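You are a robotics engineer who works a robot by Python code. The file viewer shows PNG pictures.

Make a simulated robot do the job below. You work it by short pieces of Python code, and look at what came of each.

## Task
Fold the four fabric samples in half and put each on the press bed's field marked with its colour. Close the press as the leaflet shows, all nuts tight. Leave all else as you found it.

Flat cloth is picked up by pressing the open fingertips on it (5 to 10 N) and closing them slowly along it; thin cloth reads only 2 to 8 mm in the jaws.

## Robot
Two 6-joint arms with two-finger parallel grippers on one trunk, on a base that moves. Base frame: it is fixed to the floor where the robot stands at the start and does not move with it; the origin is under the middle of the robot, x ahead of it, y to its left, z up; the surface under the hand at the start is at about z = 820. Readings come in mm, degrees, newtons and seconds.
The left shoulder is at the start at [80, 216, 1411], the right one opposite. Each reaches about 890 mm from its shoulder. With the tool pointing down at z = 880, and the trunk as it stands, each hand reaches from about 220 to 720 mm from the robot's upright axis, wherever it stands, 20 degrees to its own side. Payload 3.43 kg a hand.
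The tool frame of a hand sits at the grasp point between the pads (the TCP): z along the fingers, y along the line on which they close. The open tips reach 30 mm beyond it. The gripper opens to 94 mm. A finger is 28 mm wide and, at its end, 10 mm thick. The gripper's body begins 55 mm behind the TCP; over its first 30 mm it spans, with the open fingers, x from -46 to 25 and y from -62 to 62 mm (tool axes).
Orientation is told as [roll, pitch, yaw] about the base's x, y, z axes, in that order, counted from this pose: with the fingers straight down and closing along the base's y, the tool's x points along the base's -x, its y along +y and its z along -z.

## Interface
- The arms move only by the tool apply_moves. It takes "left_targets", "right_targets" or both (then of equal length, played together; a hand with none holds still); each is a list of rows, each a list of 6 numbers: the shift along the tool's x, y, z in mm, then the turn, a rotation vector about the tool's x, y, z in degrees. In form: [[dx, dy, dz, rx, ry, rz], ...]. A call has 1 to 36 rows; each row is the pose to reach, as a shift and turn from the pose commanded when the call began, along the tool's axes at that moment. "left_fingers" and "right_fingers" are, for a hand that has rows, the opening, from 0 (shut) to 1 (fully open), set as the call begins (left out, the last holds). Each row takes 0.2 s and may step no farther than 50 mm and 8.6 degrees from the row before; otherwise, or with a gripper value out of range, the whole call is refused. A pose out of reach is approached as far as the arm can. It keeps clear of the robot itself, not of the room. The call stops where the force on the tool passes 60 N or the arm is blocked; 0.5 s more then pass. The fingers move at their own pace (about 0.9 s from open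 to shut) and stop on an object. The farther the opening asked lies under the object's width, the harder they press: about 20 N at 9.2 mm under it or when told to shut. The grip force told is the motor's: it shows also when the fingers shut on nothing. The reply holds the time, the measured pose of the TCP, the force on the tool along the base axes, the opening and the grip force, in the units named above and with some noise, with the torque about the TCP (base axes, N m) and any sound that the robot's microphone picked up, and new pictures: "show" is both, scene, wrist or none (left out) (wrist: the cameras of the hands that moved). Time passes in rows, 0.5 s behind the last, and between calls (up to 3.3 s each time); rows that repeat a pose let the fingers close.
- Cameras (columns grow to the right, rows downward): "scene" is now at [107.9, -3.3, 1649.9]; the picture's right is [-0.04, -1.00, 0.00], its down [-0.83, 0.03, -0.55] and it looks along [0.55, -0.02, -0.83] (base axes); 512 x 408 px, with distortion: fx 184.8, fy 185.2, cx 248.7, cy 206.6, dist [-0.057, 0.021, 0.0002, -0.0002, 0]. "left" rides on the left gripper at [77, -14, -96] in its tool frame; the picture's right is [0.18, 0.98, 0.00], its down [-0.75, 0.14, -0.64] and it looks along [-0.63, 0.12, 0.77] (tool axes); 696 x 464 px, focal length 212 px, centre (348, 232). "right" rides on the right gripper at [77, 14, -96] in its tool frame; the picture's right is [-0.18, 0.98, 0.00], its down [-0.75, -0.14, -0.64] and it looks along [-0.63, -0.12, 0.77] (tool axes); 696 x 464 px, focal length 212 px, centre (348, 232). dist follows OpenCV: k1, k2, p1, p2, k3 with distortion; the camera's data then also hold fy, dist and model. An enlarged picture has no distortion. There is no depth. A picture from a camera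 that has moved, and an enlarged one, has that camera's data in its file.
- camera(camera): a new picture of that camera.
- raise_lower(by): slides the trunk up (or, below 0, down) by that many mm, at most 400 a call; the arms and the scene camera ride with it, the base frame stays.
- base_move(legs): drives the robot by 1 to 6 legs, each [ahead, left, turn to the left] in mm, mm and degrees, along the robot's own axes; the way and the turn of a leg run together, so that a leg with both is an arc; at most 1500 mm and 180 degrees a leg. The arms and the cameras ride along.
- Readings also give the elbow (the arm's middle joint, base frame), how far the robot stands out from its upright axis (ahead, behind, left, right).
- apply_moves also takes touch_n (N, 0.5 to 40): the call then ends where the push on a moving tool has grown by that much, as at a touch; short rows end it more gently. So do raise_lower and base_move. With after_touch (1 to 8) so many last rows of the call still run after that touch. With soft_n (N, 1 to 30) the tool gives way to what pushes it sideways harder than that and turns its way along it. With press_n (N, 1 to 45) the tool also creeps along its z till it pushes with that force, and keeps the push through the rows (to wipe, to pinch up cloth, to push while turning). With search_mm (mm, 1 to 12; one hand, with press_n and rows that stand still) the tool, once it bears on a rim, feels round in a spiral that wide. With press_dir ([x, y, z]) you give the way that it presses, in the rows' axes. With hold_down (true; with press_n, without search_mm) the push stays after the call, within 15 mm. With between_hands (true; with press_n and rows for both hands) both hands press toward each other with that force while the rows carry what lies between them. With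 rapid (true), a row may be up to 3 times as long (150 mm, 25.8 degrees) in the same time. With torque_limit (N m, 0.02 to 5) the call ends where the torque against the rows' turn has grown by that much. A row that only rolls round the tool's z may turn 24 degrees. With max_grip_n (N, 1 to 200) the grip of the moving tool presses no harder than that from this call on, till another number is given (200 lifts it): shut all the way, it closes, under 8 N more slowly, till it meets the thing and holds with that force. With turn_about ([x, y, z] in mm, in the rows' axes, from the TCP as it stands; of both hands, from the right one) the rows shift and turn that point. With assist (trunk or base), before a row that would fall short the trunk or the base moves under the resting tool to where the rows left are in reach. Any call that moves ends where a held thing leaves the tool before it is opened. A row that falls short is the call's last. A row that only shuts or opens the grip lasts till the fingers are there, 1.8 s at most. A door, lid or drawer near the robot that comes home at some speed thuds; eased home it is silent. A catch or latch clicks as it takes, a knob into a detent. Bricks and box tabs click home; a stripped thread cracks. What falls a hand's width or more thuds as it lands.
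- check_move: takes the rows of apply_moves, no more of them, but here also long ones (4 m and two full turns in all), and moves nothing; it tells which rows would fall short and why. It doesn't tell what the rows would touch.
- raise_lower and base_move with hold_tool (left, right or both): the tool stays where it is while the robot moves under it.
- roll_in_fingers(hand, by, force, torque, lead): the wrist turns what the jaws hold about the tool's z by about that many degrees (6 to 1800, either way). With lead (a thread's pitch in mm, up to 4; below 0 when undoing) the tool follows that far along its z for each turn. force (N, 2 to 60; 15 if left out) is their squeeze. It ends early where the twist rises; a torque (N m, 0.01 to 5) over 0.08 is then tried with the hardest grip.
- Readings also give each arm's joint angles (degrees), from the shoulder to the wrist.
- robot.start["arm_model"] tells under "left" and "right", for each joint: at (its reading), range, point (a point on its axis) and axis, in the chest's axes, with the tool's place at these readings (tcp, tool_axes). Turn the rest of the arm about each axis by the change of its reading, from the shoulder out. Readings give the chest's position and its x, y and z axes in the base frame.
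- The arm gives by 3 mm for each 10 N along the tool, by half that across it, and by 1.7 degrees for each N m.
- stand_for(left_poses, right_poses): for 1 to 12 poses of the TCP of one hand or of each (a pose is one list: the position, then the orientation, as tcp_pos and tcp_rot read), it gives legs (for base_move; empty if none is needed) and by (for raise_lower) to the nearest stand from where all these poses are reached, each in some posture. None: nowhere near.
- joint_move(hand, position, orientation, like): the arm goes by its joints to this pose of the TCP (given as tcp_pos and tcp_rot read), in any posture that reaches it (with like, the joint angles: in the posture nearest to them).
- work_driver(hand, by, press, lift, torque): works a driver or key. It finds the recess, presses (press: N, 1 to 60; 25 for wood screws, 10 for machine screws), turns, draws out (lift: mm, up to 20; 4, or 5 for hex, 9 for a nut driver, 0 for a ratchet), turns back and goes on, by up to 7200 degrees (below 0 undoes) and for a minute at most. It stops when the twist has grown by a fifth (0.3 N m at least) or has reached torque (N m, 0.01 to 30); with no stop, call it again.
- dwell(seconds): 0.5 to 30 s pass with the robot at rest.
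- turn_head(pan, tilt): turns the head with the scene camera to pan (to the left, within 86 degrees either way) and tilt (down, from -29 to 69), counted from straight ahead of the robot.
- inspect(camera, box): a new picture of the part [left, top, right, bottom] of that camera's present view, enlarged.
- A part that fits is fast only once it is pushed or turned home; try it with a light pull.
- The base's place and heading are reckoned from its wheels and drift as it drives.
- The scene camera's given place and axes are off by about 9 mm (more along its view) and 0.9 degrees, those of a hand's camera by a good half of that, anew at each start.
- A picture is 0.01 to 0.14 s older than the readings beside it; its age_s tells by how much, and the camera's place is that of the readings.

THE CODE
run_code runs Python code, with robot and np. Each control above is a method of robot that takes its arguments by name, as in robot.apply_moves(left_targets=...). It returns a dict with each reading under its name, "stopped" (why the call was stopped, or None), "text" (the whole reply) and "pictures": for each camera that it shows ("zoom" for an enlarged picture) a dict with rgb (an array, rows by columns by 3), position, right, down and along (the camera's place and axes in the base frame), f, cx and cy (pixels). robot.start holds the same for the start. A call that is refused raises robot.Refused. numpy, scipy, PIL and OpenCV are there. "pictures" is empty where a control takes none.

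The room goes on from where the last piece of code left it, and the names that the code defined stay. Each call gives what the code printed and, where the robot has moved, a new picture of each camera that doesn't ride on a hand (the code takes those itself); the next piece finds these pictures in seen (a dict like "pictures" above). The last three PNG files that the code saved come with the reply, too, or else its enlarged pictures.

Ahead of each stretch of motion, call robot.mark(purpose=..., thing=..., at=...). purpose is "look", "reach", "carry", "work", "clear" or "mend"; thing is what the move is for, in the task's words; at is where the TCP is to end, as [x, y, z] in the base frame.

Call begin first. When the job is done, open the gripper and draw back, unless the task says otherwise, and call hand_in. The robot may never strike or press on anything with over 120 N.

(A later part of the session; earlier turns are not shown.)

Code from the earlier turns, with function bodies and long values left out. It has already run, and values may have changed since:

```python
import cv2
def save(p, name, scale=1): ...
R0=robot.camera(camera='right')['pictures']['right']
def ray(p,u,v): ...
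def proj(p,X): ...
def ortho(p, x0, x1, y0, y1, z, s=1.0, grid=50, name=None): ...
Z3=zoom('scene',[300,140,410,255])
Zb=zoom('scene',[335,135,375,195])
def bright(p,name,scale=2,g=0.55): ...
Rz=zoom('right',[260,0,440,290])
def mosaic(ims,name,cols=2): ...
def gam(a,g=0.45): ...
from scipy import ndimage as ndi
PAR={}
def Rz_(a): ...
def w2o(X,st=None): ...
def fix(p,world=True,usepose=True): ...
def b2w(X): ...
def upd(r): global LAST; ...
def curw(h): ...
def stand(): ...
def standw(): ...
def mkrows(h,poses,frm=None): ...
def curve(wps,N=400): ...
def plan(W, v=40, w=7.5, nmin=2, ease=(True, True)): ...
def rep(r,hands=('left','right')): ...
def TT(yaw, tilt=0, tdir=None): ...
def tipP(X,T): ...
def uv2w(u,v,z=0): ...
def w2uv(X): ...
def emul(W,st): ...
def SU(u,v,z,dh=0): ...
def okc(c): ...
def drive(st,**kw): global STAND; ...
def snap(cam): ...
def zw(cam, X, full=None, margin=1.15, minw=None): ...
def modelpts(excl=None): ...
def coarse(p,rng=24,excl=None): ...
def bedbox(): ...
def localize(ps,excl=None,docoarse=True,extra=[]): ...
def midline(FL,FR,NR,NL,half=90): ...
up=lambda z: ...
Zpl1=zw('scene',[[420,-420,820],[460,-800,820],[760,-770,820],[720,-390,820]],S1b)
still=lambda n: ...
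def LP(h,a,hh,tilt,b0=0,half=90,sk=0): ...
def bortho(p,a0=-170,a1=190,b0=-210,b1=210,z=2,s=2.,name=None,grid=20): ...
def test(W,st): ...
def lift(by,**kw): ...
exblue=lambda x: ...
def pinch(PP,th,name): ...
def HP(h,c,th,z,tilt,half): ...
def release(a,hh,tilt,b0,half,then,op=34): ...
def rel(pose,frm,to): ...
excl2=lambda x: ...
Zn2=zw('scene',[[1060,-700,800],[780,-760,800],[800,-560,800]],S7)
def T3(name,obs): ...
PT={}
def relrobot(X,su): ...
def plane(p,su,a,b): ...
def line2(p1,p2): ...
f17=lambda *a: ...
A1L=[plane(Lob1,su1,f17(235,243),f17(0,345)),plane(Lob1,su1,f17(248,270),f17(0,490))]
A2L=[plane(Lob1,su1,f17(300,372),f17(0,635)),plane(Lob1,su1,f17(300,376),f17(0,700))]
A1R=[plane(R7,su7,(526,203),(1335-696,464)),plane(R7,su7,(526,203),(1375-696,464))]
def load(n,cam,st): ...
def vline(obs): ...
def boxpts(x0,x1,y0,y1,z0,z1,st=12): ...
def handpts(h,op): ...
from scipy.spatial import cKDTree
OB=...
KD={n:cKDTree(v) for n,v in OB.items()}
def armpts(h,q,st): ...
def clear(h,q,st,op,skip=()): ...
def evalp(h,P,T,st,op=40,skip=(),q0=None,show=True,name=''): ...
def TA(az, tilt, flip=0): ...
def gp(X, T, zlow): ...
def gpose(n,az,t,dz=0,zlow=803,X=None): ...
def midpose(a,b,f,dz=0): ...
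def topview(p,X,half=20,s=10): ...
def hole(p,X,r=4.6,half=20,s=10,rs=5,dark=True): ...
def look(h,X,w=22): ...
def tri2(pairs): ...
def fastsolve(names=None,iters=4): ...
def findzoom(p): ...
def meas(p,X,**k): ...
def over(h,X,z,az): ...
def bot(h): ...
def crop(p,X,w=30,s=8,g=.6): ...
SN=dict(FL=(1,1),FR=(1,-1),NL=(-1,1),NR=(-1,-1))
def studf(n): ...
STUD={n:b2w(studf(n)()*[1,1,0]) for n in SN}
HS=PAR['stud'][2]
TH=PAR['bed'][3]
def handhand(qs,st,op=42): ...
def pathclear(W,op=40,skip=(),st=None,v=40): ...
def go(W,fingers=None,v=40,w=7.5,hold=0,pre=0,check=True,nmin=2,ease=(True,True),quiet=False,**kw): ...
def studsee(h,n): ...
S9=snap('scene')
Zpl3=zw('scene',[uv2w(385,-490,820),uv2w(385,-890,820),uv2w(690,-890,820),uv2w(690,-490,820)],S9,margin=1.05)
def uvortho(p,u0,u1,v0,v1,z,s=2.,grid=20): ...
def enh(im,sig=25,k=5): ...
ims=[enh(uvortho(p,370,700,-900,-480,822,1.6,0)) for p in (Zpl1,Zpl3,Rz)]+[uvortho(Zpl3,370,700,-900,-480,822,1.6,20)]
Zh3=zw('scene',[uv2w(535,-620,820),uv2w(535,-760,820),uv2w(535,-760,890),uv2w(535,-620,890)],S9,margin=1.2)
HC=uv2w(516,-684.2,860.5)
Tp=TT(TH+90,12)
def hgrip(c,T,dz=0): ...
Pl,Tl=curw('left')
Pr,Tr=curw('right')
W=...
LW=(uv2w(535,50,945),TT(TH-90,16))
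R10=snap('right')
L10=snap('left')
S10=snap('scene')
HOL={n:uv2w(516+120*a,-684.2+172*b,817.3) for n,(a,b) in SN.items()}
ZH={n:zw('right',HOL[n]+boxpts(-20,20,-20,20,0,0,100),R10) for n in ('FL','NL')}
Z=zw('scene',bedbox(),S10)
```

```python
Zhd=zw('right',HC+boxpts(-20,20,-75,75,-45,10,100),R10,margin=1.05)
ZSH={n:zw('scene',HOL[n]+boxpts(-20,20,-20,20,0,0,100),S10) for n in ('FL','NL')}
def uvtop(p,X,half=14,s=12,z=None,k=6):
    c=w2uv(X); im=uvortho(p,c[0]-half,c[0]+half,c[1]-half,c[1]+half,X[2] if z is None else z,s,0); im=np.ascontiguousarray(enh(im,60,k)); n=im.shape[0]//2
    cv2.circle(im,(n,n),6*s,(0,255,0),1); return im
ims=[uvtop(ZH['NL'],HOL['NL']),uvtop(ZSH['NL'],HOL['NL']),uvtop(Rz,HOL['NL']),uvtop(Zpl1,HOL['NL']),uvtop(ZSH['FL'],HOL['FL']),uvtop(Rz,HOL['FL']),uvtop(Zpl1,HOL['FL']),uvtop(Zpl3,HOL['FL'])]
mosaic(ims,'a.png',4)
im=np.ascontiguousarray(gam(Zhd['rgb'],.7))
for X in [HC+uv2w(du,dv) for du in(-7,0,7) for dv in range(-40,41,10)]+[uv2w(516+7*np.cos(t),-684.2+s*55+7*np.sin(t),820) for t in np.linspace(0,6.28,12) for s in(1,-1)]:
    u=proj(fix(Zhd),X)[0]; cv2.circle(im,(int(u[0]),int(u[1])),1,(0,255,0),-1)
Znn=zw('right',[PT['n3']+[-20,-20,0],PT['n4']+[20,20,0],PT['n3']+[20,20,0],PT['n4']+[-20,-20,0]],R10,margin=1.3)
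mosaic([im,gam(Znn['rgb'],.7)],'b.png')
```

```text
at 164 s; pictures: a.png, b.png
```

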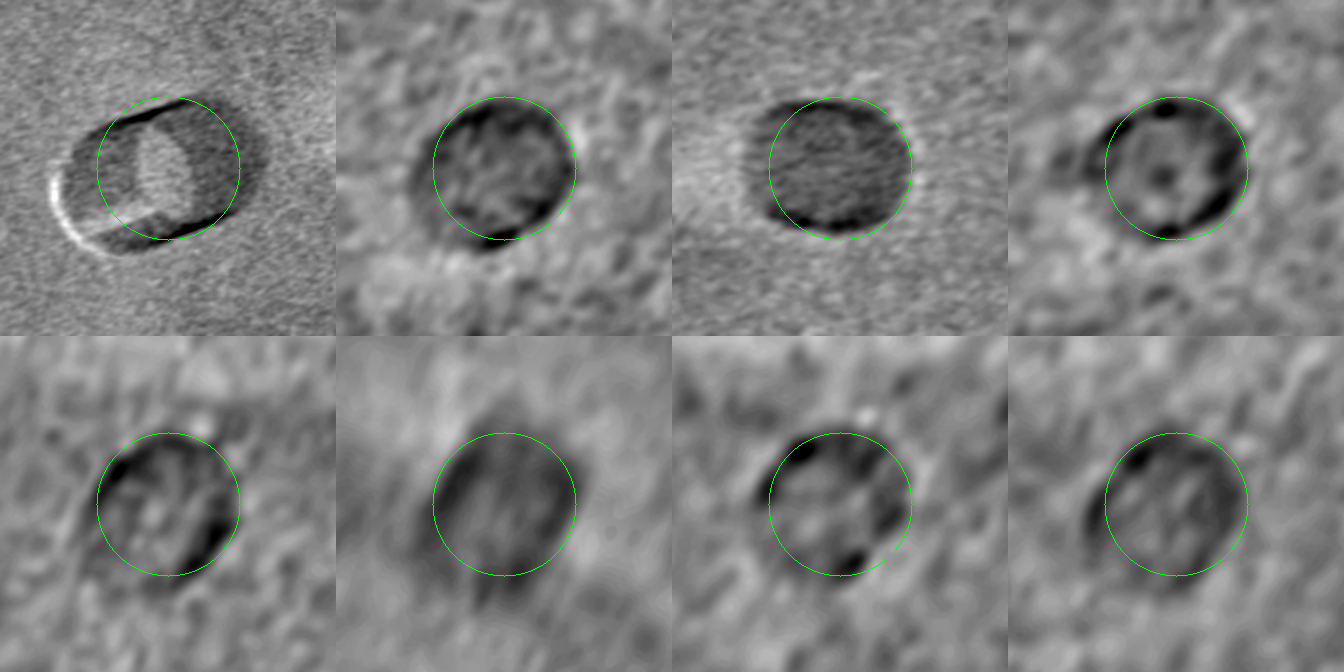

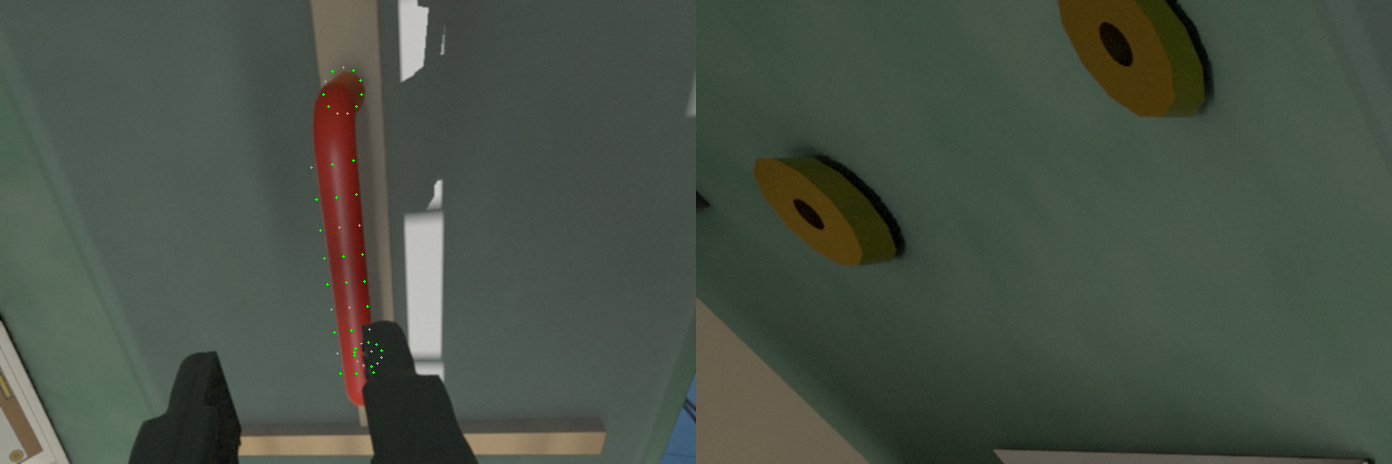

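```python
PT['n3']=T3('nut 3',[(Znn,1116-696,45),(Zn2,833-512,679-410),(Zb,497/1.8,558/1.8)])
PT['n4']=T3('nut 4',[(Znn,808-696,214),(Zn2,767-512,550-410),(Zb,334/1.8,334/1.8)])
HC=uv2w(515.3,-683.6,860.5); PC=uv2w(515.5,-683.5,817.3)
r=go({'right':[hgrip(HC,Tp,30),hgrip(HC,Tp)]},v=26)
r=upd(robot.apply_moves(right_targets=still(3),right_fingers=0,max_grip_n=200)); rep(r,['right'])
R=snap('right'); S=snap('scene')
ZSH={n:zw('scene',HOL[n]+boxpts(-20,20,-20,20,0,0,100),S) for n in ('FL','NL')}
HOL={n:PC+uv2w(120*a,172*b) for n,(a,b) in SN.items()}
mosaic([uvtop(ZSH[n],HOL[n]) for n in ZSH],'a.png'); bright(R,'b.png',1.3,.7)
```

```text
nut 3 w [ 820.2 -721.2  814.7] uv [ 723.2 -818.4  814.7] b [ 175.2 -591.    -5. ] err [0.6 0.3 0.3]
nut 4 w [ 979.3 -691.5  816.2] uv [ 884.8 -809.   816.2] b [ 336.8 -581.5   -3.5] err [1.  1.5 0.7]
right w [ 595.  -613.9  869.5] [-11.8  -0.1  97.1] F [-0.1, 1.0, 1.3] M [-0.39, 0.13, 0.04] width 37.7 grip 0.0 q [33.4, 38.3, 0.0, 56.0, 8.1, -85.7, -133.2]
  > right joints allow a turn about the tool's z of: [300.0, -40.0]
  > stops so far: 2
right w [ 595.1 -614.   869.9] [-11.8  -0.1  97.1] F [-0.9, 0.8, 0.5] M [-0.26, 0.07, -0.02] width 13.8 grip 20.7 q [33.4, 38.4, 0.0, 56.0, 8.1, -85.7, -133.2]
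  > right joints allow a turn about the tool's z of: [300.0, -40.0]
  > stops so far: 2
at 166 s; pictures: scene, a.png, b.png
```

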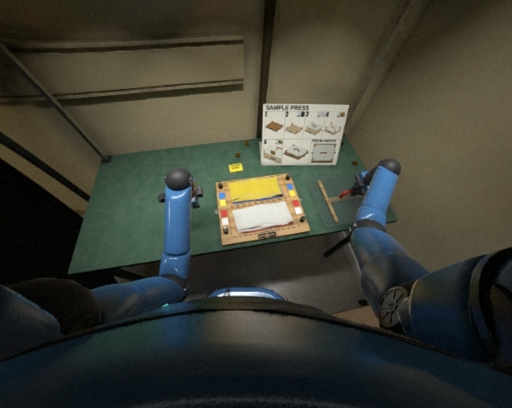

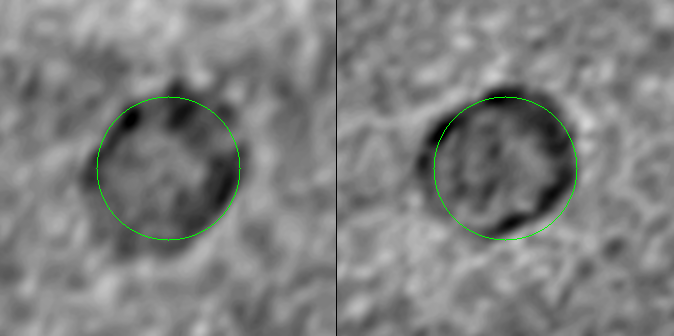

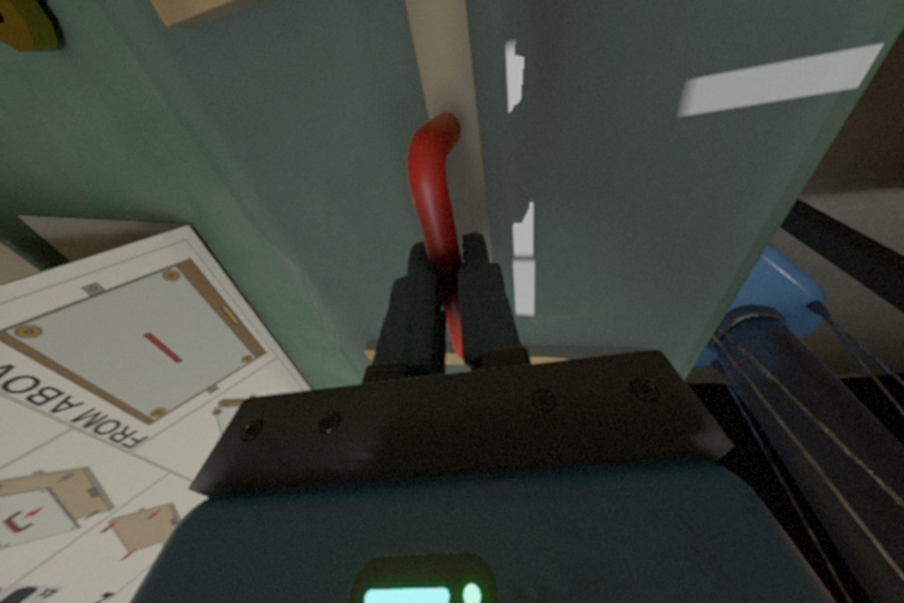

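```python
PC=uv2w(515.9,-683.4,817.3); P,T=curw('right'); PLp=T.T@(PC-P); PLR=T.T@Rz_(TH)
def platepose(C,Rp=None):
    T=(Rz_(TH) if Rp is None else Rp)@PLR.T; return np.array(C)-T@PLp,T
def plate():
    P,T=curw('right'); return P+T@PLp,T@PLR
def holes():
    C,Rp=plate(); return {n:C+Rp@np.array([120*a,172*b,0.]) for n,(a,b) in SN.items()}
BC=b2w([PAR['stud'][3],PAR['stud'][4],0])
robot.mark(purpose='carry',thing='press plate onto the four studs',at=list(map(float,w2o(platepose(BC+up(27))[0]))))
r=go({'right':[platepose(PC+up(82))]},v=20)
S=snap('scene'); Hh=holes(); print(Hh)
ZSH={n:zw('scene',Hh[n]+boxpts(-20,20,-20,20,0,0,100),S) for n in ('FL','NL')}
mosaic([uvtop(ZSH[n],Hh[n]) for n in ZSH],'a.png')
Z=zw('scene',list(Hh.values()),S,margin=1.3); bright(Z,'b.png',1.6,.7)
```

```text
right w [ 594.5 -613.3  951.8] [-11.8  -0.1  97.1] F [-1.3, 1.3, -7.8] M [-0.27, -0.2, -0.18] width 13.8 grip 19.8 q [33.4, 39.4, 0.0, 69.0, 8.2, -99.7, -131.2]
  > right joints allow a turn about the tool's z of: [300.0, -40.0]
  > stops so far: 2
{'FL': array([ 694.5, -426.8,  899.2]), 'FR': array([ 737.7, -768.1,  899.2]), 'NL': array([ 456.4, -457. ,  899.2]), 'NR': array([ 499.6, -798.2,  899.2])}
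at 169 s; pictures: scene, a.png, b.png
```

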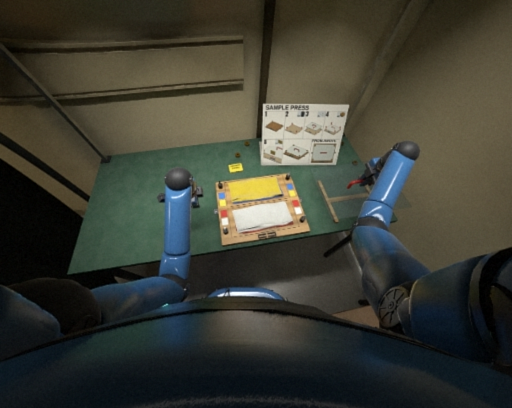

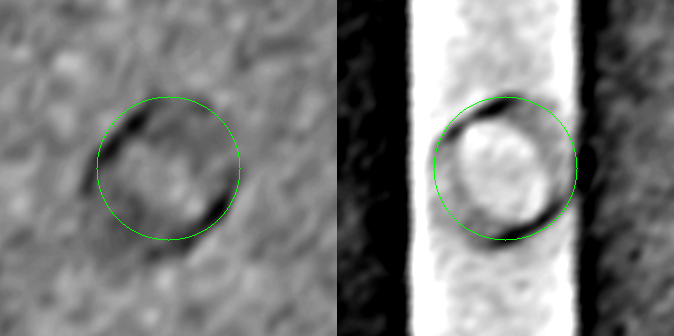

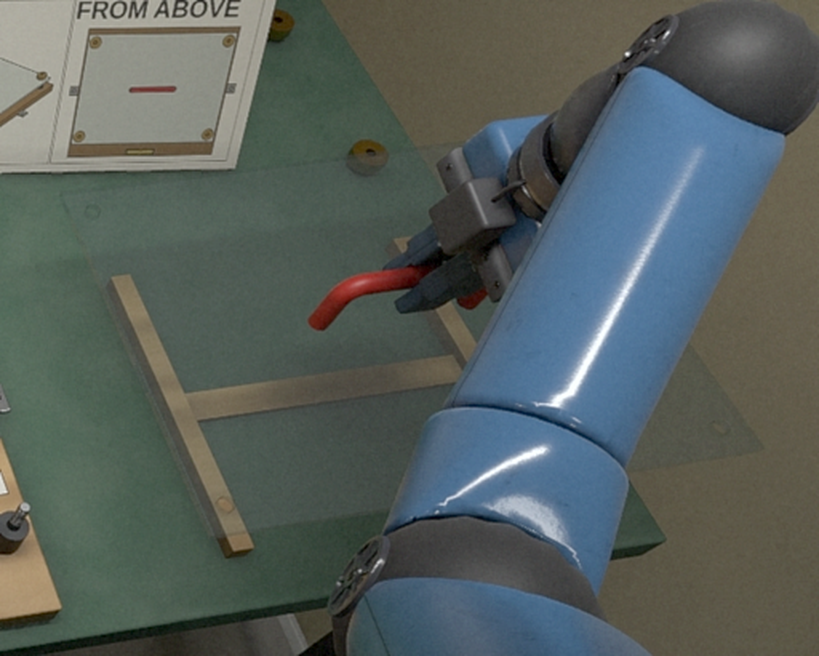

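```python
C0=plate()[0]
r=go({'right':[platepose(np.r_[(C0+(BC-C0)*.88)[:2],C0[2]]),platepose(BC+up(HS+10))]},v=30)
S=snap('scene'); L=snap('left'); Hh=holes()
for n in Hh: print(n,Hh[n]-STUD[n])
ZSH={n:zw('scene',Hh[n]+boxpts(-20,20,-20,20,0,0,100),S) for n in Hh}
ZLH=zw('left',Hh['NL']+boxpts(-20,20,-20,20,0,0,100),L)
mosaic([uvtop(ZSH[n],Hh[n],k=2) for n in ZSH]+[uvtop(ZLH,Hh['NL'],k=2)]+[uvtop(ZSH[n],STUD[n]+up(HS),k=2) for n in ZSH]+[uvtop(ZLH,STUD['NL']+up(HS),k=2)],'a.png',5)
mosaic([gam(ZSH[n]['rgb'],.7) for n in ZSH]+[gam(ZLH['rgb'],.7)[:410,92:604]],'b.png',3)
```

```text
right w [ 570.2 -157.1  929.8] [-11.7   0.   97.1] F [-1.0, -0.3, -6.4] M [-0.16, -0.01, 0.15] width 13.8 grip 19.9 q [-17.9, 19.4, 0.0, 98.4, -1.7, -106.2, -82.5]
  > right joints allow a turn about the tool's z of: [250.0, -90.0]
  > stops so far: 2
FL [ 0.2  0.3 57. ]
FR [ 0.1  0.4 57.6]
NL [ 0.4  0.3 57.4]
NR [ 0.4  0.5 58. ]
at 173 s; pictures: scene, a.png, b.png
```

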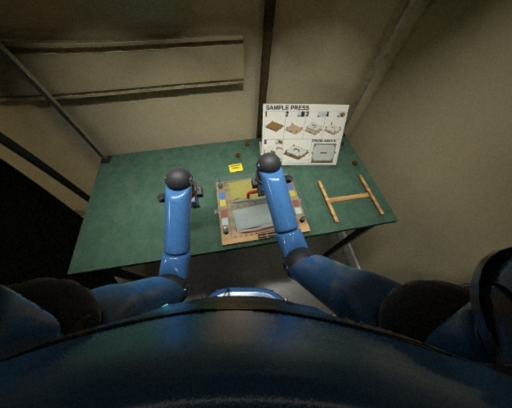

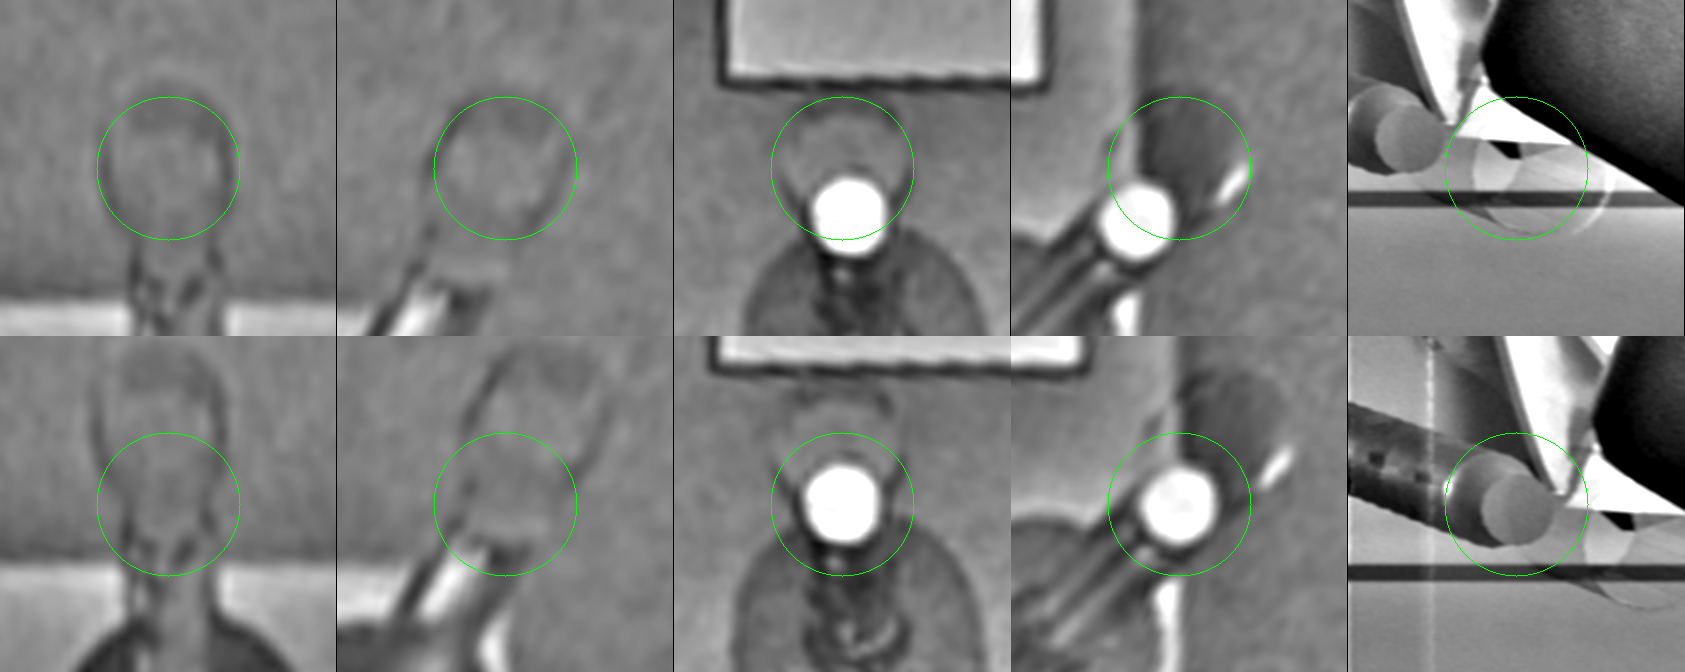

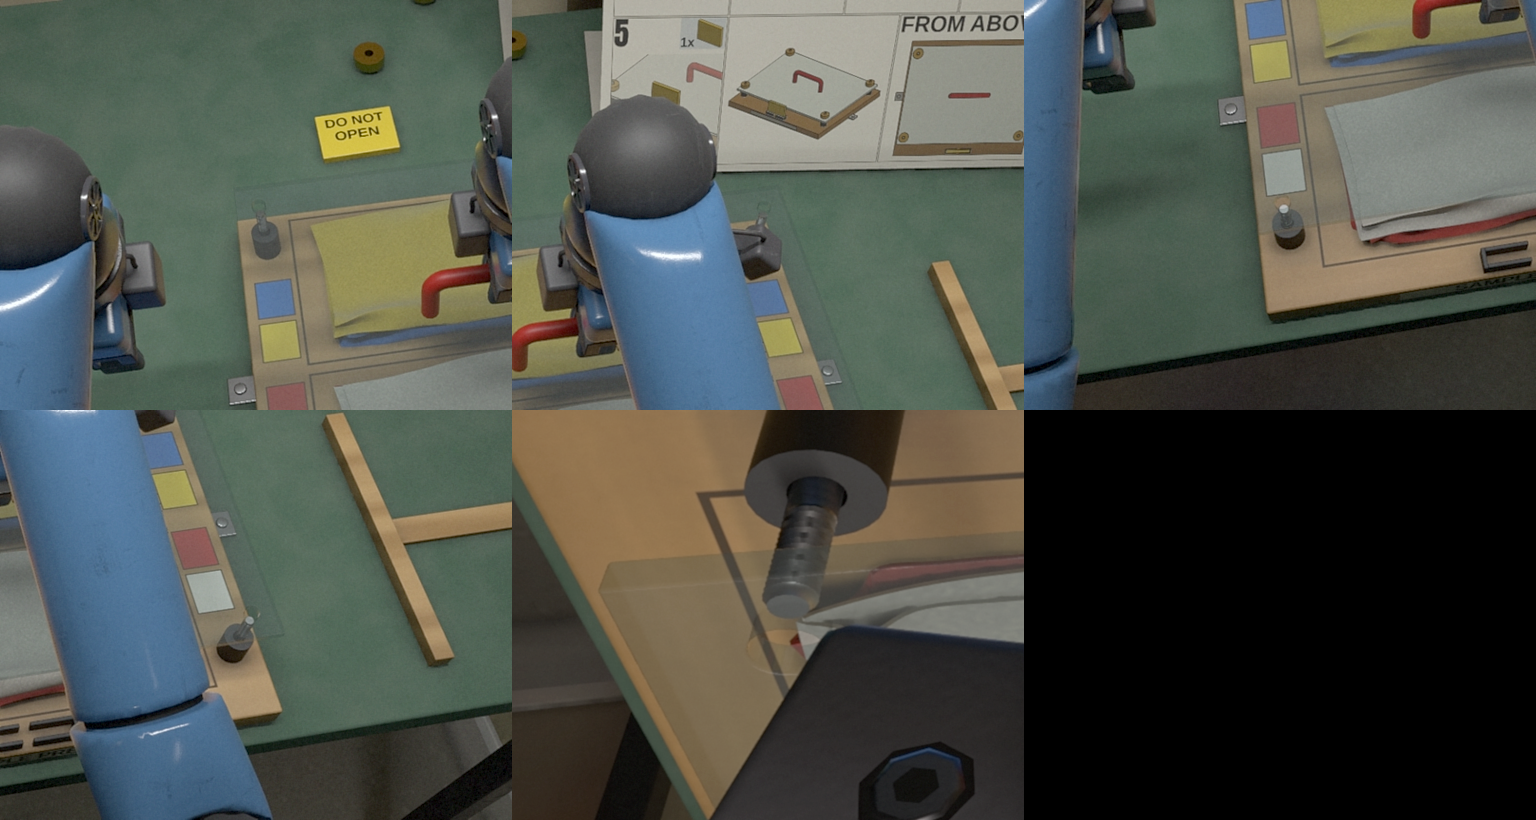

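```python
r=go({'right':[platepose(BC+[-.1,0,25.5])]},v=5,touch_n=12,hold=1)
Hh=holes()
for n in Hh: print(n,Hh[n]-STUD[n])
S=snap('scene'); L=snap('left')
ZLH=zw('left',STUD['NL']+boxpts(-20,20,-20,20,0,50,100),L); Z=zw('scene',bedbox(),S)
mosaic([gam(ZLH['rgb'],.7),gam(Z['rgb'],.8)],'a.png')
```

```text
STOPPED: stopped in row 9 (right hand): the force on the tool changed by as much as was asked; the commanded pose now lies on the row's line, as far along as the tool got
right w [ 570.1 -157.2  906.2] [-12.1  -0.1  97.1] F [-3.0, 0.5, -3.6] M [-0.23, -0.17, 0.11] width 13.8 grip 20.5 q [-17.9, 18.1, 0.0, 95.9, -1.6, -101.9, -82.4]
  > right joints allow a turn about the tool's z of: [250.0, -90.0]
  > stops so far: 2
  > stopped in row 9 (right hand): the force on the tool changed by as much as was asked; the commanded pose now lies on the row's line, as far along as the tool got
FL [ 0.4  0.3 34.5]
FR [ 0.4  0.5 34.6]
NL [ 0.7  0.3 33.3]
NR [ 0.7  0.5 33.3]
at 175 s; pictures: scene, a.png
```

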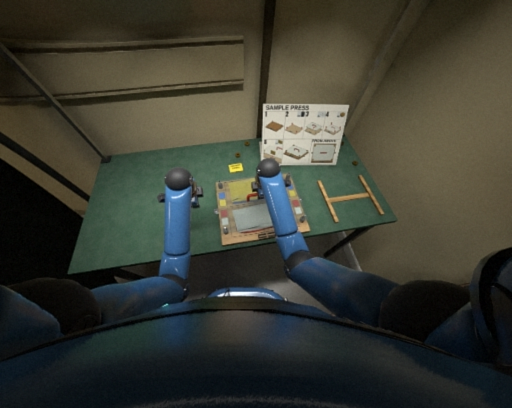

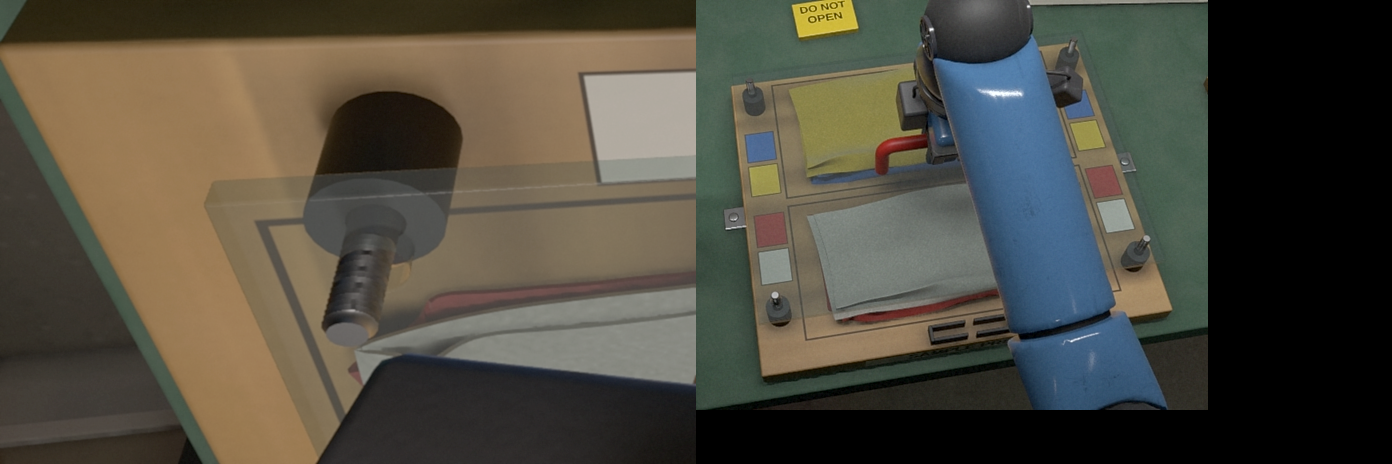

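```python
C1=BC+uv2w(-1.2,-.2)
r=go({'right':[platepose(C1+up(34.2)),platepose(C1+up(31)),platepose(C1+up(25.5))]},v=3,touch_n=12,hold=1)
Hh=holes()
for n in Hh: print(n,Hh[n]-STUD[n])
S=snap('scene'); L=snap('left')
ZLH=zw('left',STUD['NL']+boxpts(-20,20,-20,20,0,50,100),L); Z=zw('scene',bedbox(),S)
mosaic([gam(ZLH['rgb'],.7),gam(Z['rgb'],.8)],'a.png')
```

```text
right w [ 568.3 -157.9  900.2] [-12.   -0.1  97.1] F [-0.9, 0.1, 1.6] M [-0.19, -0.18, -0.02] width 13.8 grip 19.3 q [-17.8, 17.5, 0.0, 95.6, -1.6, -101.2, -82.4]
  > right joints allow a turn about the tool's z of: [250.0, -90.0]
  > stops so far: 2
FL [-1.5 -0.4 28.3]
FR [-1.5 -0.3 28.3]
NL [-1.2 -0.4 27.5]
NR [-1.2 -0.2 27.5]
at 177 s; pictures: scene, a.png
```

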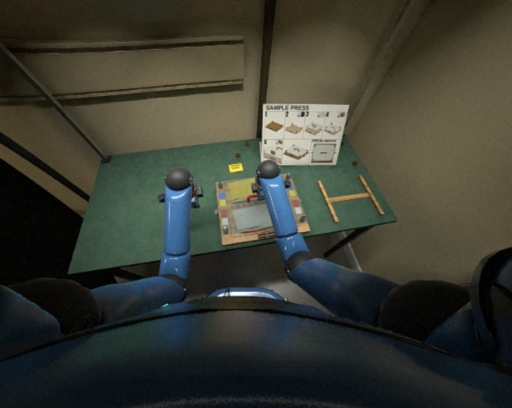

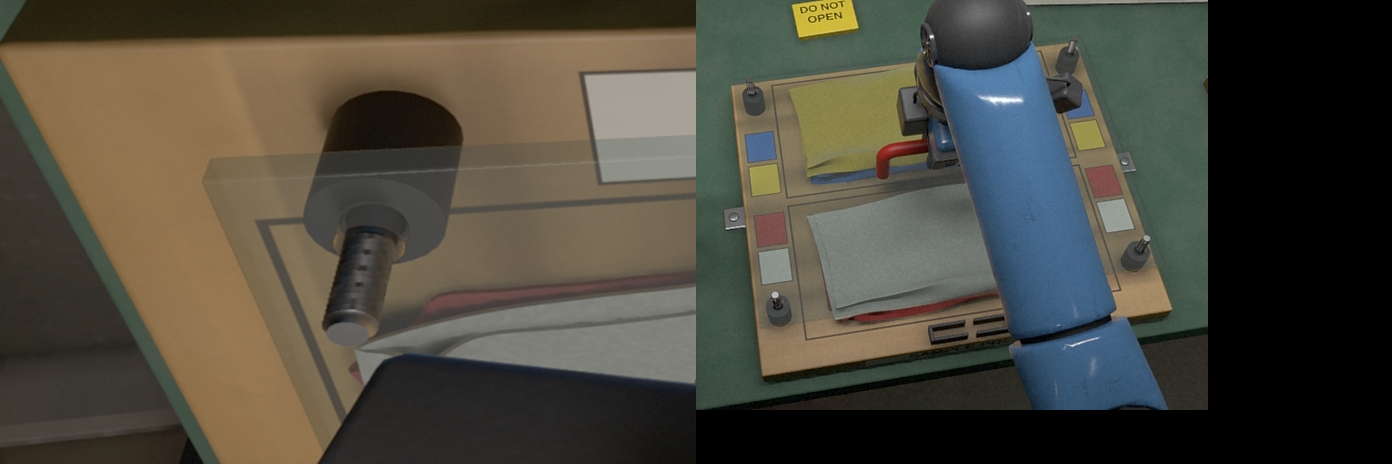

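```python
R11=snap('right'); 
mosaic([cv2.resize(gam(R10['rgb'],.4)[120:464,470:696],None,fx=2.6,fy=2.6,interpolation=cv2.INTER_CUBIC),cv2.resize(gam(L10['rgb'],.4)[0:344,0:226],None,fx=2.6,fy=2.6,interpolation=cv2.INTER_CUBIC)],'a.png')
bright(R11,'b.png',1.6,.4)
OB['handle']=b2w(boxpts(-7,7,-62,62,30,78,6)); OB['plate']=b2w(boxpts(-139,139,-190,190,30,30,8)); OB['rest']=np.vstack([uv2w(516,-684+s*117)+boxpts(-120,120,-8,8,814,814,8)@Rz_(TH).T for s in(1,-1)])
OB['tag']=uv2w(790,-143)+boxpts(-25,25,-34,34,808,808,8)@Rz_(TH).T; OB['poleR']=np.array([1078,-712,0])+boxpts(-15,15,-15,15,800,1500,10)
OB['studs']=np.vstack([p+boxpts(-4,4,-4,4,0,50,4) for p in STUD.values()])
for n in ('nA','nB','n3','n4'): PT[n][2]=813.6; OB[n]=PT[n]+boxpts(-15,15,-15,15,-10,0,5)
KD={n:cKDTree(OB[n]) for n in ('leaf','studs','poleR','handle','plate','bed','rest','tag','nA','nB','n3','n4')}
def npose(X,yaw,dz=0,tilt=0,tdir=0): return tipP([X[0],X[1],802+dz],TT(TH+yaw,tilt,TH+tdir))
for st in (SU(235,-170,1200,-14),SU(225,-150,1180,-20)):
    print(st)
    for yaw in (-30,-60,-90): evalp('left',*npose(PT['nA'],yaw),st,op=46,skip=('nA',),name='A %d'%yaw)
    for yaw in (-30,0,30): evalp('right',*npose(PT['n3'],yaw),st,op=46,skip=('n3',),name='3 %d'%yaw)
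for st in (SU(240,-190,1180,10),SU(245,-200,1150,15)):
    print(st)
    for yaw in (-30,): evalp('left',*npose(PT['nB'],yaw),st,op=46,skip=('nB','nA'),name='B %d'%yaw)
    for yaw in (-30,0,30,60): evalp('right',*npose(PT['n4'],yaw),st,op=46,skip=('n4','n3'),name='4 %d'%yaw)
```

```text
(np.float64(254.48286588184774), np.float64(-139.1526894190748), np.float64(-6.787954019401184), 1200)
A -30 left [ -9.  61.   0.  31.   0. -93.  -7.] err 0.0 [('back', 16), ('leaf', 35), ('nB', 72)]
A -60 left [ -9.  61.   0.  31.   0. -93. -37.] err 0.0 [('back', 13), ('leaf', 35), ('nB', 64)]
A -90 left [ -9.  61.   0.  31.   0. -93. -67.] err 0.0 [('back', 17), ('leaf', 35), ('nB', 47)]
3 -30 right [  28.   52.    0.   51.   -0. -103.  -12.] err 0.0 [('leaf', 57), ('rest', 66), ('table', 88)]
3 0 right [  28.   52.    0.   51.   -0. -103.  -42.] err 0.0 [('leaf', 52), ('rest', 73), ('table', 88)]
3 30 right [  28.   52.    0.   51.   -0. -103.  -72.] err 0.0 [('rest', 56), ('leaf', 56), ('table', 88)]
(np.float64(242.0511462911981), np.float64(-120.56634098751196), np.float64(-12.787954019401184), 1180)
A -30 left [ -4.  59.   0.  40.  -0. -99.  -6.] err 0.0 [('back', 16), ('leaf', 35), ('nB', 72)]
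A -60 left [ -4.  59.   0.  40.  -0. -99. -36.] err 0.0 [('back', 13), ('leaf', 35), ('nB', 64)]
A -90 left [ -4.  59.   0.  40.  -0. -99. -66.] err 0.0 [('back', 17), ('leaf', 35), ('nB', 47)]
3 -30 right [ 21.  65.   0.  27.  -0. -92. -11.] err 0.0 [('leaf', 57), ('rest', 66), ('table', 88)]
3 0 right [ 21.  65.   0.  27.  -0. -92. -41.] err 0.0 [('leaf', 52), ('rest', 73), ('table', 88)]
3 30 right [ 21.  65.   0.  27.  -0. -92. -71.] err 0.0 [('rest', 56), ('leaf', 56), ('table', 88)]
(np.float64(261.9541438271199), np.float64(-158.36674692561127), np.float64(17.212045980598816), 1180)
B -30 left [ -29.   56.    0.   47.    0. -102.  -11.] err 0.0 [('tag', 44), ('leaf', 63), ('table', 88)]
4 -30 right [ 48.  72.   0.  12.  -0. -84.  -8.] err 5.6 [('leaf', 5), ('poleR', 29), ('table', 88)]
4 0 right [ 48.  72.   0.  12.  -0. -84. -38.] err 5.6 [('leaf', 12), ('poleR', 29), ('table', 88)]
4 30 right [ 48.  72.   0.  12.  -0. -84. -68.] err 5.6 [('leaf', 12), ('poleR', 31), ('table', 88)]
4 60 right [ 48.  72.   0.  12.  -0. -84. -98.] err 5.5 [('leaf', 12), ('poleR', 22), ('table', 88)]
(np.float64(268.17000362244465), np.float64(-167.65992114139266), np.float64(22.212045980598816), 1150)
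B -30 left [ -33.   60.    0.   43.    0. -103.  -12.] err 0.0 [('tag', 44), ('leaf', 63), ('handle', 83)]
4 -30 right [  55.   63.    0.   37.   -0. -100.  -10.] err 0.0 [('leaf', 6), ('poleR', 23), ('table', 88)]
4 0 right [  55.   63.    0.   37.   -0. -100.  -40.] err 0.0 [('leaf', 6), ('poleR', 25), ('table', 88)]
4 30 right [  55.   63.    0.   37.   -0. -100.  -70.] err 0.0 [('leaf', 6), ('poleR', 26), ('table', 88)]
4 60 right [  55.   63.    0.   37.   -0. -100. -100.] err 0.0 [('leaf', 6), ('poleR', 18), ('table', 88)]
at 177 s; pictures: a.png, b.png
```

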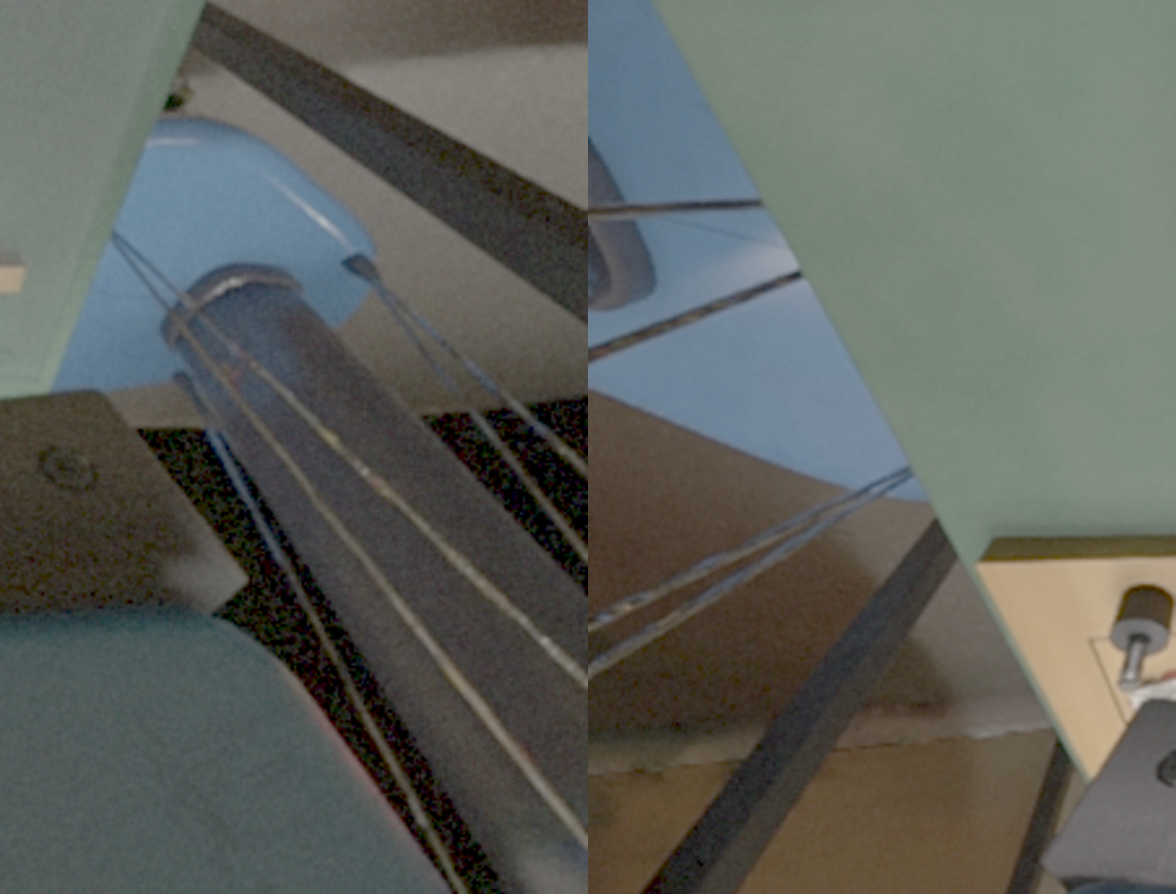

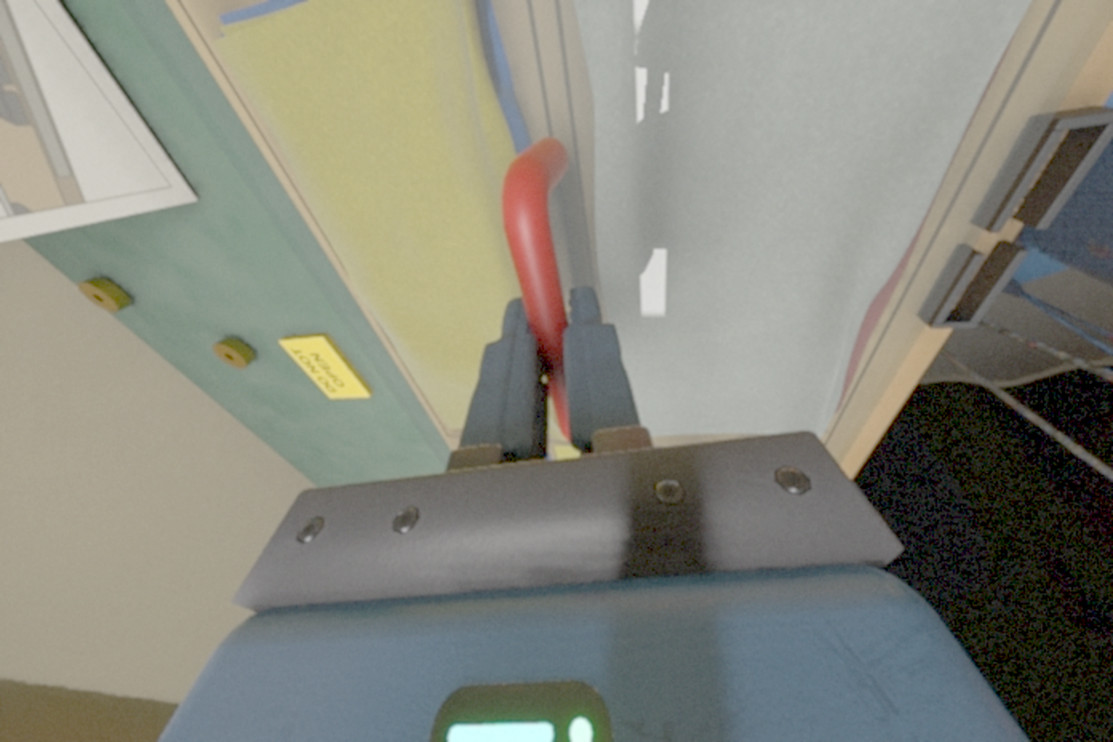

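```python
def plane2(p,st,a,b):
    q=fix(p); Rb=Rz_(-st[2]); c=Rb@(q['position']-np.array([st[0],st[1],0])); n=np.cross(Rb@ray(q,*a),Rb@ray(q,*b)); n/=np.linalg.norm(n); return n,n@c
s9=standw(); fl=lambda x,y:((x-588)/2.6,y/2.6); fr=lambda x,y:(470+x/2.6,120+y/2.6)
La=[plane2(L10,s9,fl(760,204),fl(590,212)),plane2(L10,s9,fl(800,275),fl(590,355))]
Lb=[plane2(L10,s9,fl(912,470),fl(590,625)),plane2(L10,s9,fl(912,474),fl(590,672))]
Rb_=[plane2(R10,s9,fr(115,235),fr(588,685)),plane2(R10,s9,fr(115,238),fr(588,840))]
def lineN(ps):
    out=[]
    for z in (265,790,1100):
        A=np.array([p[0][:2] for p in ps]); b=np.array([p[1]-p[0][2]*z for p in ps]); x=np.linalg.lstsq(A,b,rcond=None)[0]; out.append((x.round().tolist(),round(float(np.abs(A@x-b).max()))))
    return out
for i in (0,1):
    for j in (0,1): print('A1',i,j,lineN([La[i],A1L[i],A1R[j]]))
for i in (0,1):
    for j in (0,1): print('A2',i,j,lineN([Lb[i],A2L[i],Rb_[j]]))
print('R11',[lineN([La[i],plane2(R11,s9,(945/1.6,355/1.6),(1113/1.6,470/1.6))]) for i in(0,1)])
```

```text
A1 0 0 [([229.0, 108.0], 1), ([97.0, 113.0], 1), ([19.0, 116.0], 2)]
A1 0 1 [([230.0, 109.0], 1), ([67.0, 100.0], 2), ([-30.0, 95.0], 4)]
A1 1 0 [([227.0, 112.0], 3), ([135.0, 50.0], 1), ([80.0, 14.0], 4)]
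A1 1 1 [([227.0, 112.0], 3), ([114.0, 35.0], 2), ([48.0, -11.0], 5)]
A2 0 0 [([161.0, -162.0], 1), ([9.0, -147.0], 1), ([-81.0, -138.0], 2)]
A2 0 1 [([155.0, -167.0], 1), ([48.0, -114.0], 1), ([-16.0, -83.0], 1)]
A2 1 0 [([157.0, -159.0], 1), ([37.0, -167.0], 2), ([-33.0, -172.0], 3)]
A2 1 1 [([152.0, -164.0], 0), ([71.0, -135.0], 1), ([23.0, -117.0], 2)]
R11 [[([245.0, 113.0], 0), ([94.0, 113.0], 0), ([4.0, 113.0], 0)], [([239.0, 117.0], 0), ([167.0, 74.0], 0), ([124.0, 49.0], 0)]]
at 177 s; pictures: none, as the robot has not moved
```

```python
def cable(st):
    f=(790-265)/(st[3]-215-265)/((790-265)/(1345-215-265)); psi=st[2]-TH; u0,v0=w2uv([st[0],st[1],0])[:2]
    pts=[np.array(a)+(np.array(b)-a)*f for a,b in(((228,111),(97,113)),((228,111),(114,35)),((153,-164),(71,-135)))]
    return round(358-u0-max((Rz_(psi)@np.r_[p,0])[0] for p in pts)), round(np.hypot(u0-34,v0+413))
for st in (SU(225,-130,1200,-14),SU(230,-140,1200,-14),SU(222,-120,1215,-16),SU(235,-120,1200,-10)):
    print(np.array(st),'cable, leg',cable(st))
    for dz,t in ((0,0),(45,0),(110,12)):
        evalp('left',*npose(PT['nA'],-45,dz,t,-20),st,op=46,skip=('nA',),name='A +%d'%dz)
        evalp('right',*npose(PT['n3'],-30,dz,t,-40),st,op=46,skip=('n3',),name='3 +%d'%dz)
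print()
for st in (SU(235,-160,1200,8),SU(240,-170,1180,8)):
    print(np.array(st),'cable, leg',cable(st))
    evalp('left',*npose(PT['nB'],-30),st,op=46,skip=('nB','nA'),name='B')
    for az,t in ((0,30),(0,38),(15,38),(-15,30),(10,45)):
        for dz in (0,60): evalp('right',*gpose('n4',az,t,dz,801.5),st,op=46,skip=('n4','n3'),name='4 %d %d +%d'%(az,t,dz))
```

```text
[ 239.5 -100.7   -6.8 1200. ] cable, leg (37, 341)
A +0 left [-12.  71.   0.  12.   0. -82. -19.] err 13.1 [('back', 28), ('leaf', 36), ('nB', 62)]
3 +0 right [ 30.  64.   0.  25.  -0. -90. -14.] err 0.0 [('leaf', 57), ('rest', 66), ('table', 88)]
A +45 left [-12.  74.   0.  12.   0. -86. -19.] err 5.5 [('back', 22), ('leaf', 33), ('nB', 75)]
3 +45 right [ 30.  63.   0.  35.  -0. -99. -14.] err 0.0 [('leaf', 66), ('rest', 74), ('n4', 123)]
A +110 left [ -12.   58.    0.   56.   -1. -103.  -19.] err 0.0 [('leaf', 15), ('back', 35), ('studs', 117)]
3 +110 right [  31.   54.    0.   65.    1. -107.  -14.] err 0.0 [('leaf', 86), ('rest', 117), ('n4', 155)]
[ 245.8 -110.    -6.8 1200. ] cable, leg (32, 336)
A +0 left [-11.  70.   0.  12.   0. -82. -20.] err 5.9 [('back', 22), ('leaf', 35), ('nB', 67)]
3 +0 right [ 30.  59.   0.  36.  -0. -95. -14.] err 0.0 [('leaf', 57), ('rest', 66), ('table', 88)]
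A +45 left [-11.  70.   0.  22.   0. -92. -20.] err 0.0 [('back', 18), ('leaf', 34), ('nB', 78)]
3 +45 right [  30.   60.    0.   43.   -0. -103.  -14.] err 0.0 [('leaf', 66), ('rest', 74), ('n4', 123)]
A +110 left [ -12.   57.    0.   60.   -1. -105.  -20.] err 0.0 [('leaf', 15), ('back', 35), ('studs', 107)]
3 +110 right [  30.   52.    0.   69.    1. -109.  -14.] err 0.0 [('leaf', 86), ('rest', 117), ('table', 151)]
[ 235.3  -91.2   -8.8 1215. ] cable, leg (34, 348)
A +0 left [-11.  69.   0.  12.   0. -80. -18.] err 15.5 [('back', 30), ('leaf', 37), ('nB', 60)]
3 +0 right [ 28.  69.   0.  12.  -0. -81. -14.] err 11.2 [('leaf', 55), ('rest', 58), ('table', 89)]
A +45 left [-11.  73.   0.  12.   0. -85. -18.] err 7.1 [('back', 23), ('leaf', 32), ('nB', 74)]
3 +45 right [ 28.  73.   0.  12.  -0. -85. -14.] err 2.7 [('leaf', 66), ('rest', 72), ('n4', 125)]
A +110 left [ -11.   57.    0.   56.   -1. -101.  -18.] err 0.0 [('leaf', 15), ('back', 35), ('nB', 118)]
3 +110 right [  28.   56.    0.   59.    1. -103.  -14.] err 0.0 [('leaf', 86), ('rest', 117), ('n4', 155)]
[ 248.2  -89.5   -2.8 1200. ] cable, leg (30, 355)
A +0 left [-17.  71.   0.  12.   0. -81. -18.] err 22.4 [('back', 36), ('leaf', 39), ('nB', 55)]
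3 +0 right [ 37.  59.   0.  35.  -0. -95. -17.] err 0.0 [('leaf', 57), ('rest', 66), ('table', 88)]
A +45 left [-17.  74.   0.  12.   0. -85. -18.] err 14.9 [('back', 30), ('leaf', 30), ('nB', 70)]
3 +45 right [  37.   60.    0.   42.   -0. -102.  -17.] err 0.0 [('leaf', 66), ('rest', 74), ('n4', 123)]
A +110 left [ -18.   61.    0.   51.   -2. -100.  -18.] err 0.0 [('leaf', 15), ('back', 35), ('nB', 118)]
3 +110 right [  37.   53.    0.   68.    2. -109.  -16.] err 0.0 [('leaf', 86), ('rest', 117), ('table', 153)]

[ 253.2 -129.2   15.2 1200. ] cable, leg (36, 323)
B left [-29.  57.   0.  39.   0. -97.  -9.] err 0.0 [('tag', 44), ('leaf', 63), ('table', 88)]
4 0 30 +0 right [ 54.  49.   0.  51.  22. -80. -46.] err 0.0 [('leaf', 35), ('table', 52), ('poleR', 66)]
4 0 30 +60 right [ 54.  51.   0.  58.  21. -88. -43.] err 0.0 [('leaf', 26), ('poleR', 66), ('table', 112)]
4 0 38 +0 right [ 56.  44.   0.  57.  28. -76. -49.] err 0.0 [('table', 32), ('leaf', 34), ('poleR', 67)]
4 0 38 +60 right [ 56.  46.   0.  64.  28. -84. -45.] err 0.0 [('leaf', 25), ('poleR', 67), ('table', 92)]
4 15 38 +0 right [ 58.  52.   0.  42.  35. -78. -68.] err 0.0 [('table', 32), ('leaf', 48), ('poleR', 59)]
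4 15 38 +60 right [ 58.  53.   0.  51.  34. -87. -62.] err 0.0 [('leaf', 39), ('poleR', 59), ('table', 92)]
4 -15 30 +0 right [ 52.  45.   0.  60.  14. -78. -29.] err 0.0 [('leaf', 13), ('table', 52), ('poleR', 71)]
4 -15 30 +60 right [ 52.  47.   0.  66.  14. -86. -27.] err 0.0 [('leaf', 10), ('poleR', 71), ('rest', 110)]
4 10 45 +0 right [ 59.  46.   0.  50.  40. -75. -64.] err 0.0 [('table', 15), ('leaf', 44), ('poleR', 63)]
4 10 45 +60 right [ 59.  48.   0.  59.  39. -83. -58.] err 0.0 [('leaf', 37), ('poleR', 63), ('table', 75)]
[ 259.4 -138.5   15.2 1180. ] cable, leg (34, 319)
B left [ -29.   55.    0.   47.    0. -103.   -9.] err 0.0 [('tag', 44), ('leaf', 63), ('table', 88)]
4 0 30 +0 right [ 54.  47.   0.  59.  21. -84. -44.] err 0.0 [('leaf', 35), ('table', 52), ('poleR', 66)]
4 0 30 +60 right [ 54.  50.   0.  64.  21. -92. -41.] err 0.0 [('leaf', 26), ('poleR', 66), ('rest', 104)]
4 0 38 +0 right [ 56.  43.   0.  64.  28. -80. -46.] err 0.0 [('table', 32), ('leaf', 34), ('rest', 67)]
4 0 38 +60 right [ 56.  46.   0.  70.  27. -88. -42.] err 0.0 [('leaf', 25), ('poleR', 67), ('rest', 81)]
4 15 38 +0 right [ 58.  49.   0.  51.  34. -84. -64.] err 0.0 [('table', 32), ('leaf', 48), ('poleR', 59)]
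4 15 38 +60 right [ 58.  52.   0.  58.  34. -91. -59.] err 0.0 [('leaf', 39), ('poleR', 59), ('table', 92)]
4 -15 30 +0 right [ 52.  43.   0.  66.  14. -83. -27.] err 0.0 [('leaf', 13), ('table', 52), ('rest', 70)]
4 -15 30 +60 right [ 52.  47.   0.  71.  14. -91. -25.] err 0.0 [('leaf', 10), ('poleR', 71), ('rest', 87)]
4 10 45 +0 right [ 59.  44.   0.  58.  39. -80. -61.] err 0.0 [('table', 15), ('leaf', 44), ('poleR', 63)]
4 10 45 +60 right [ 59.  46.   0.  65.  38. -87. -55.] err 0.0 [('leaf', 37), ('poleR', 63), ('table', 75)]
at 177 s; pictures: none, as the robot has not moved
```

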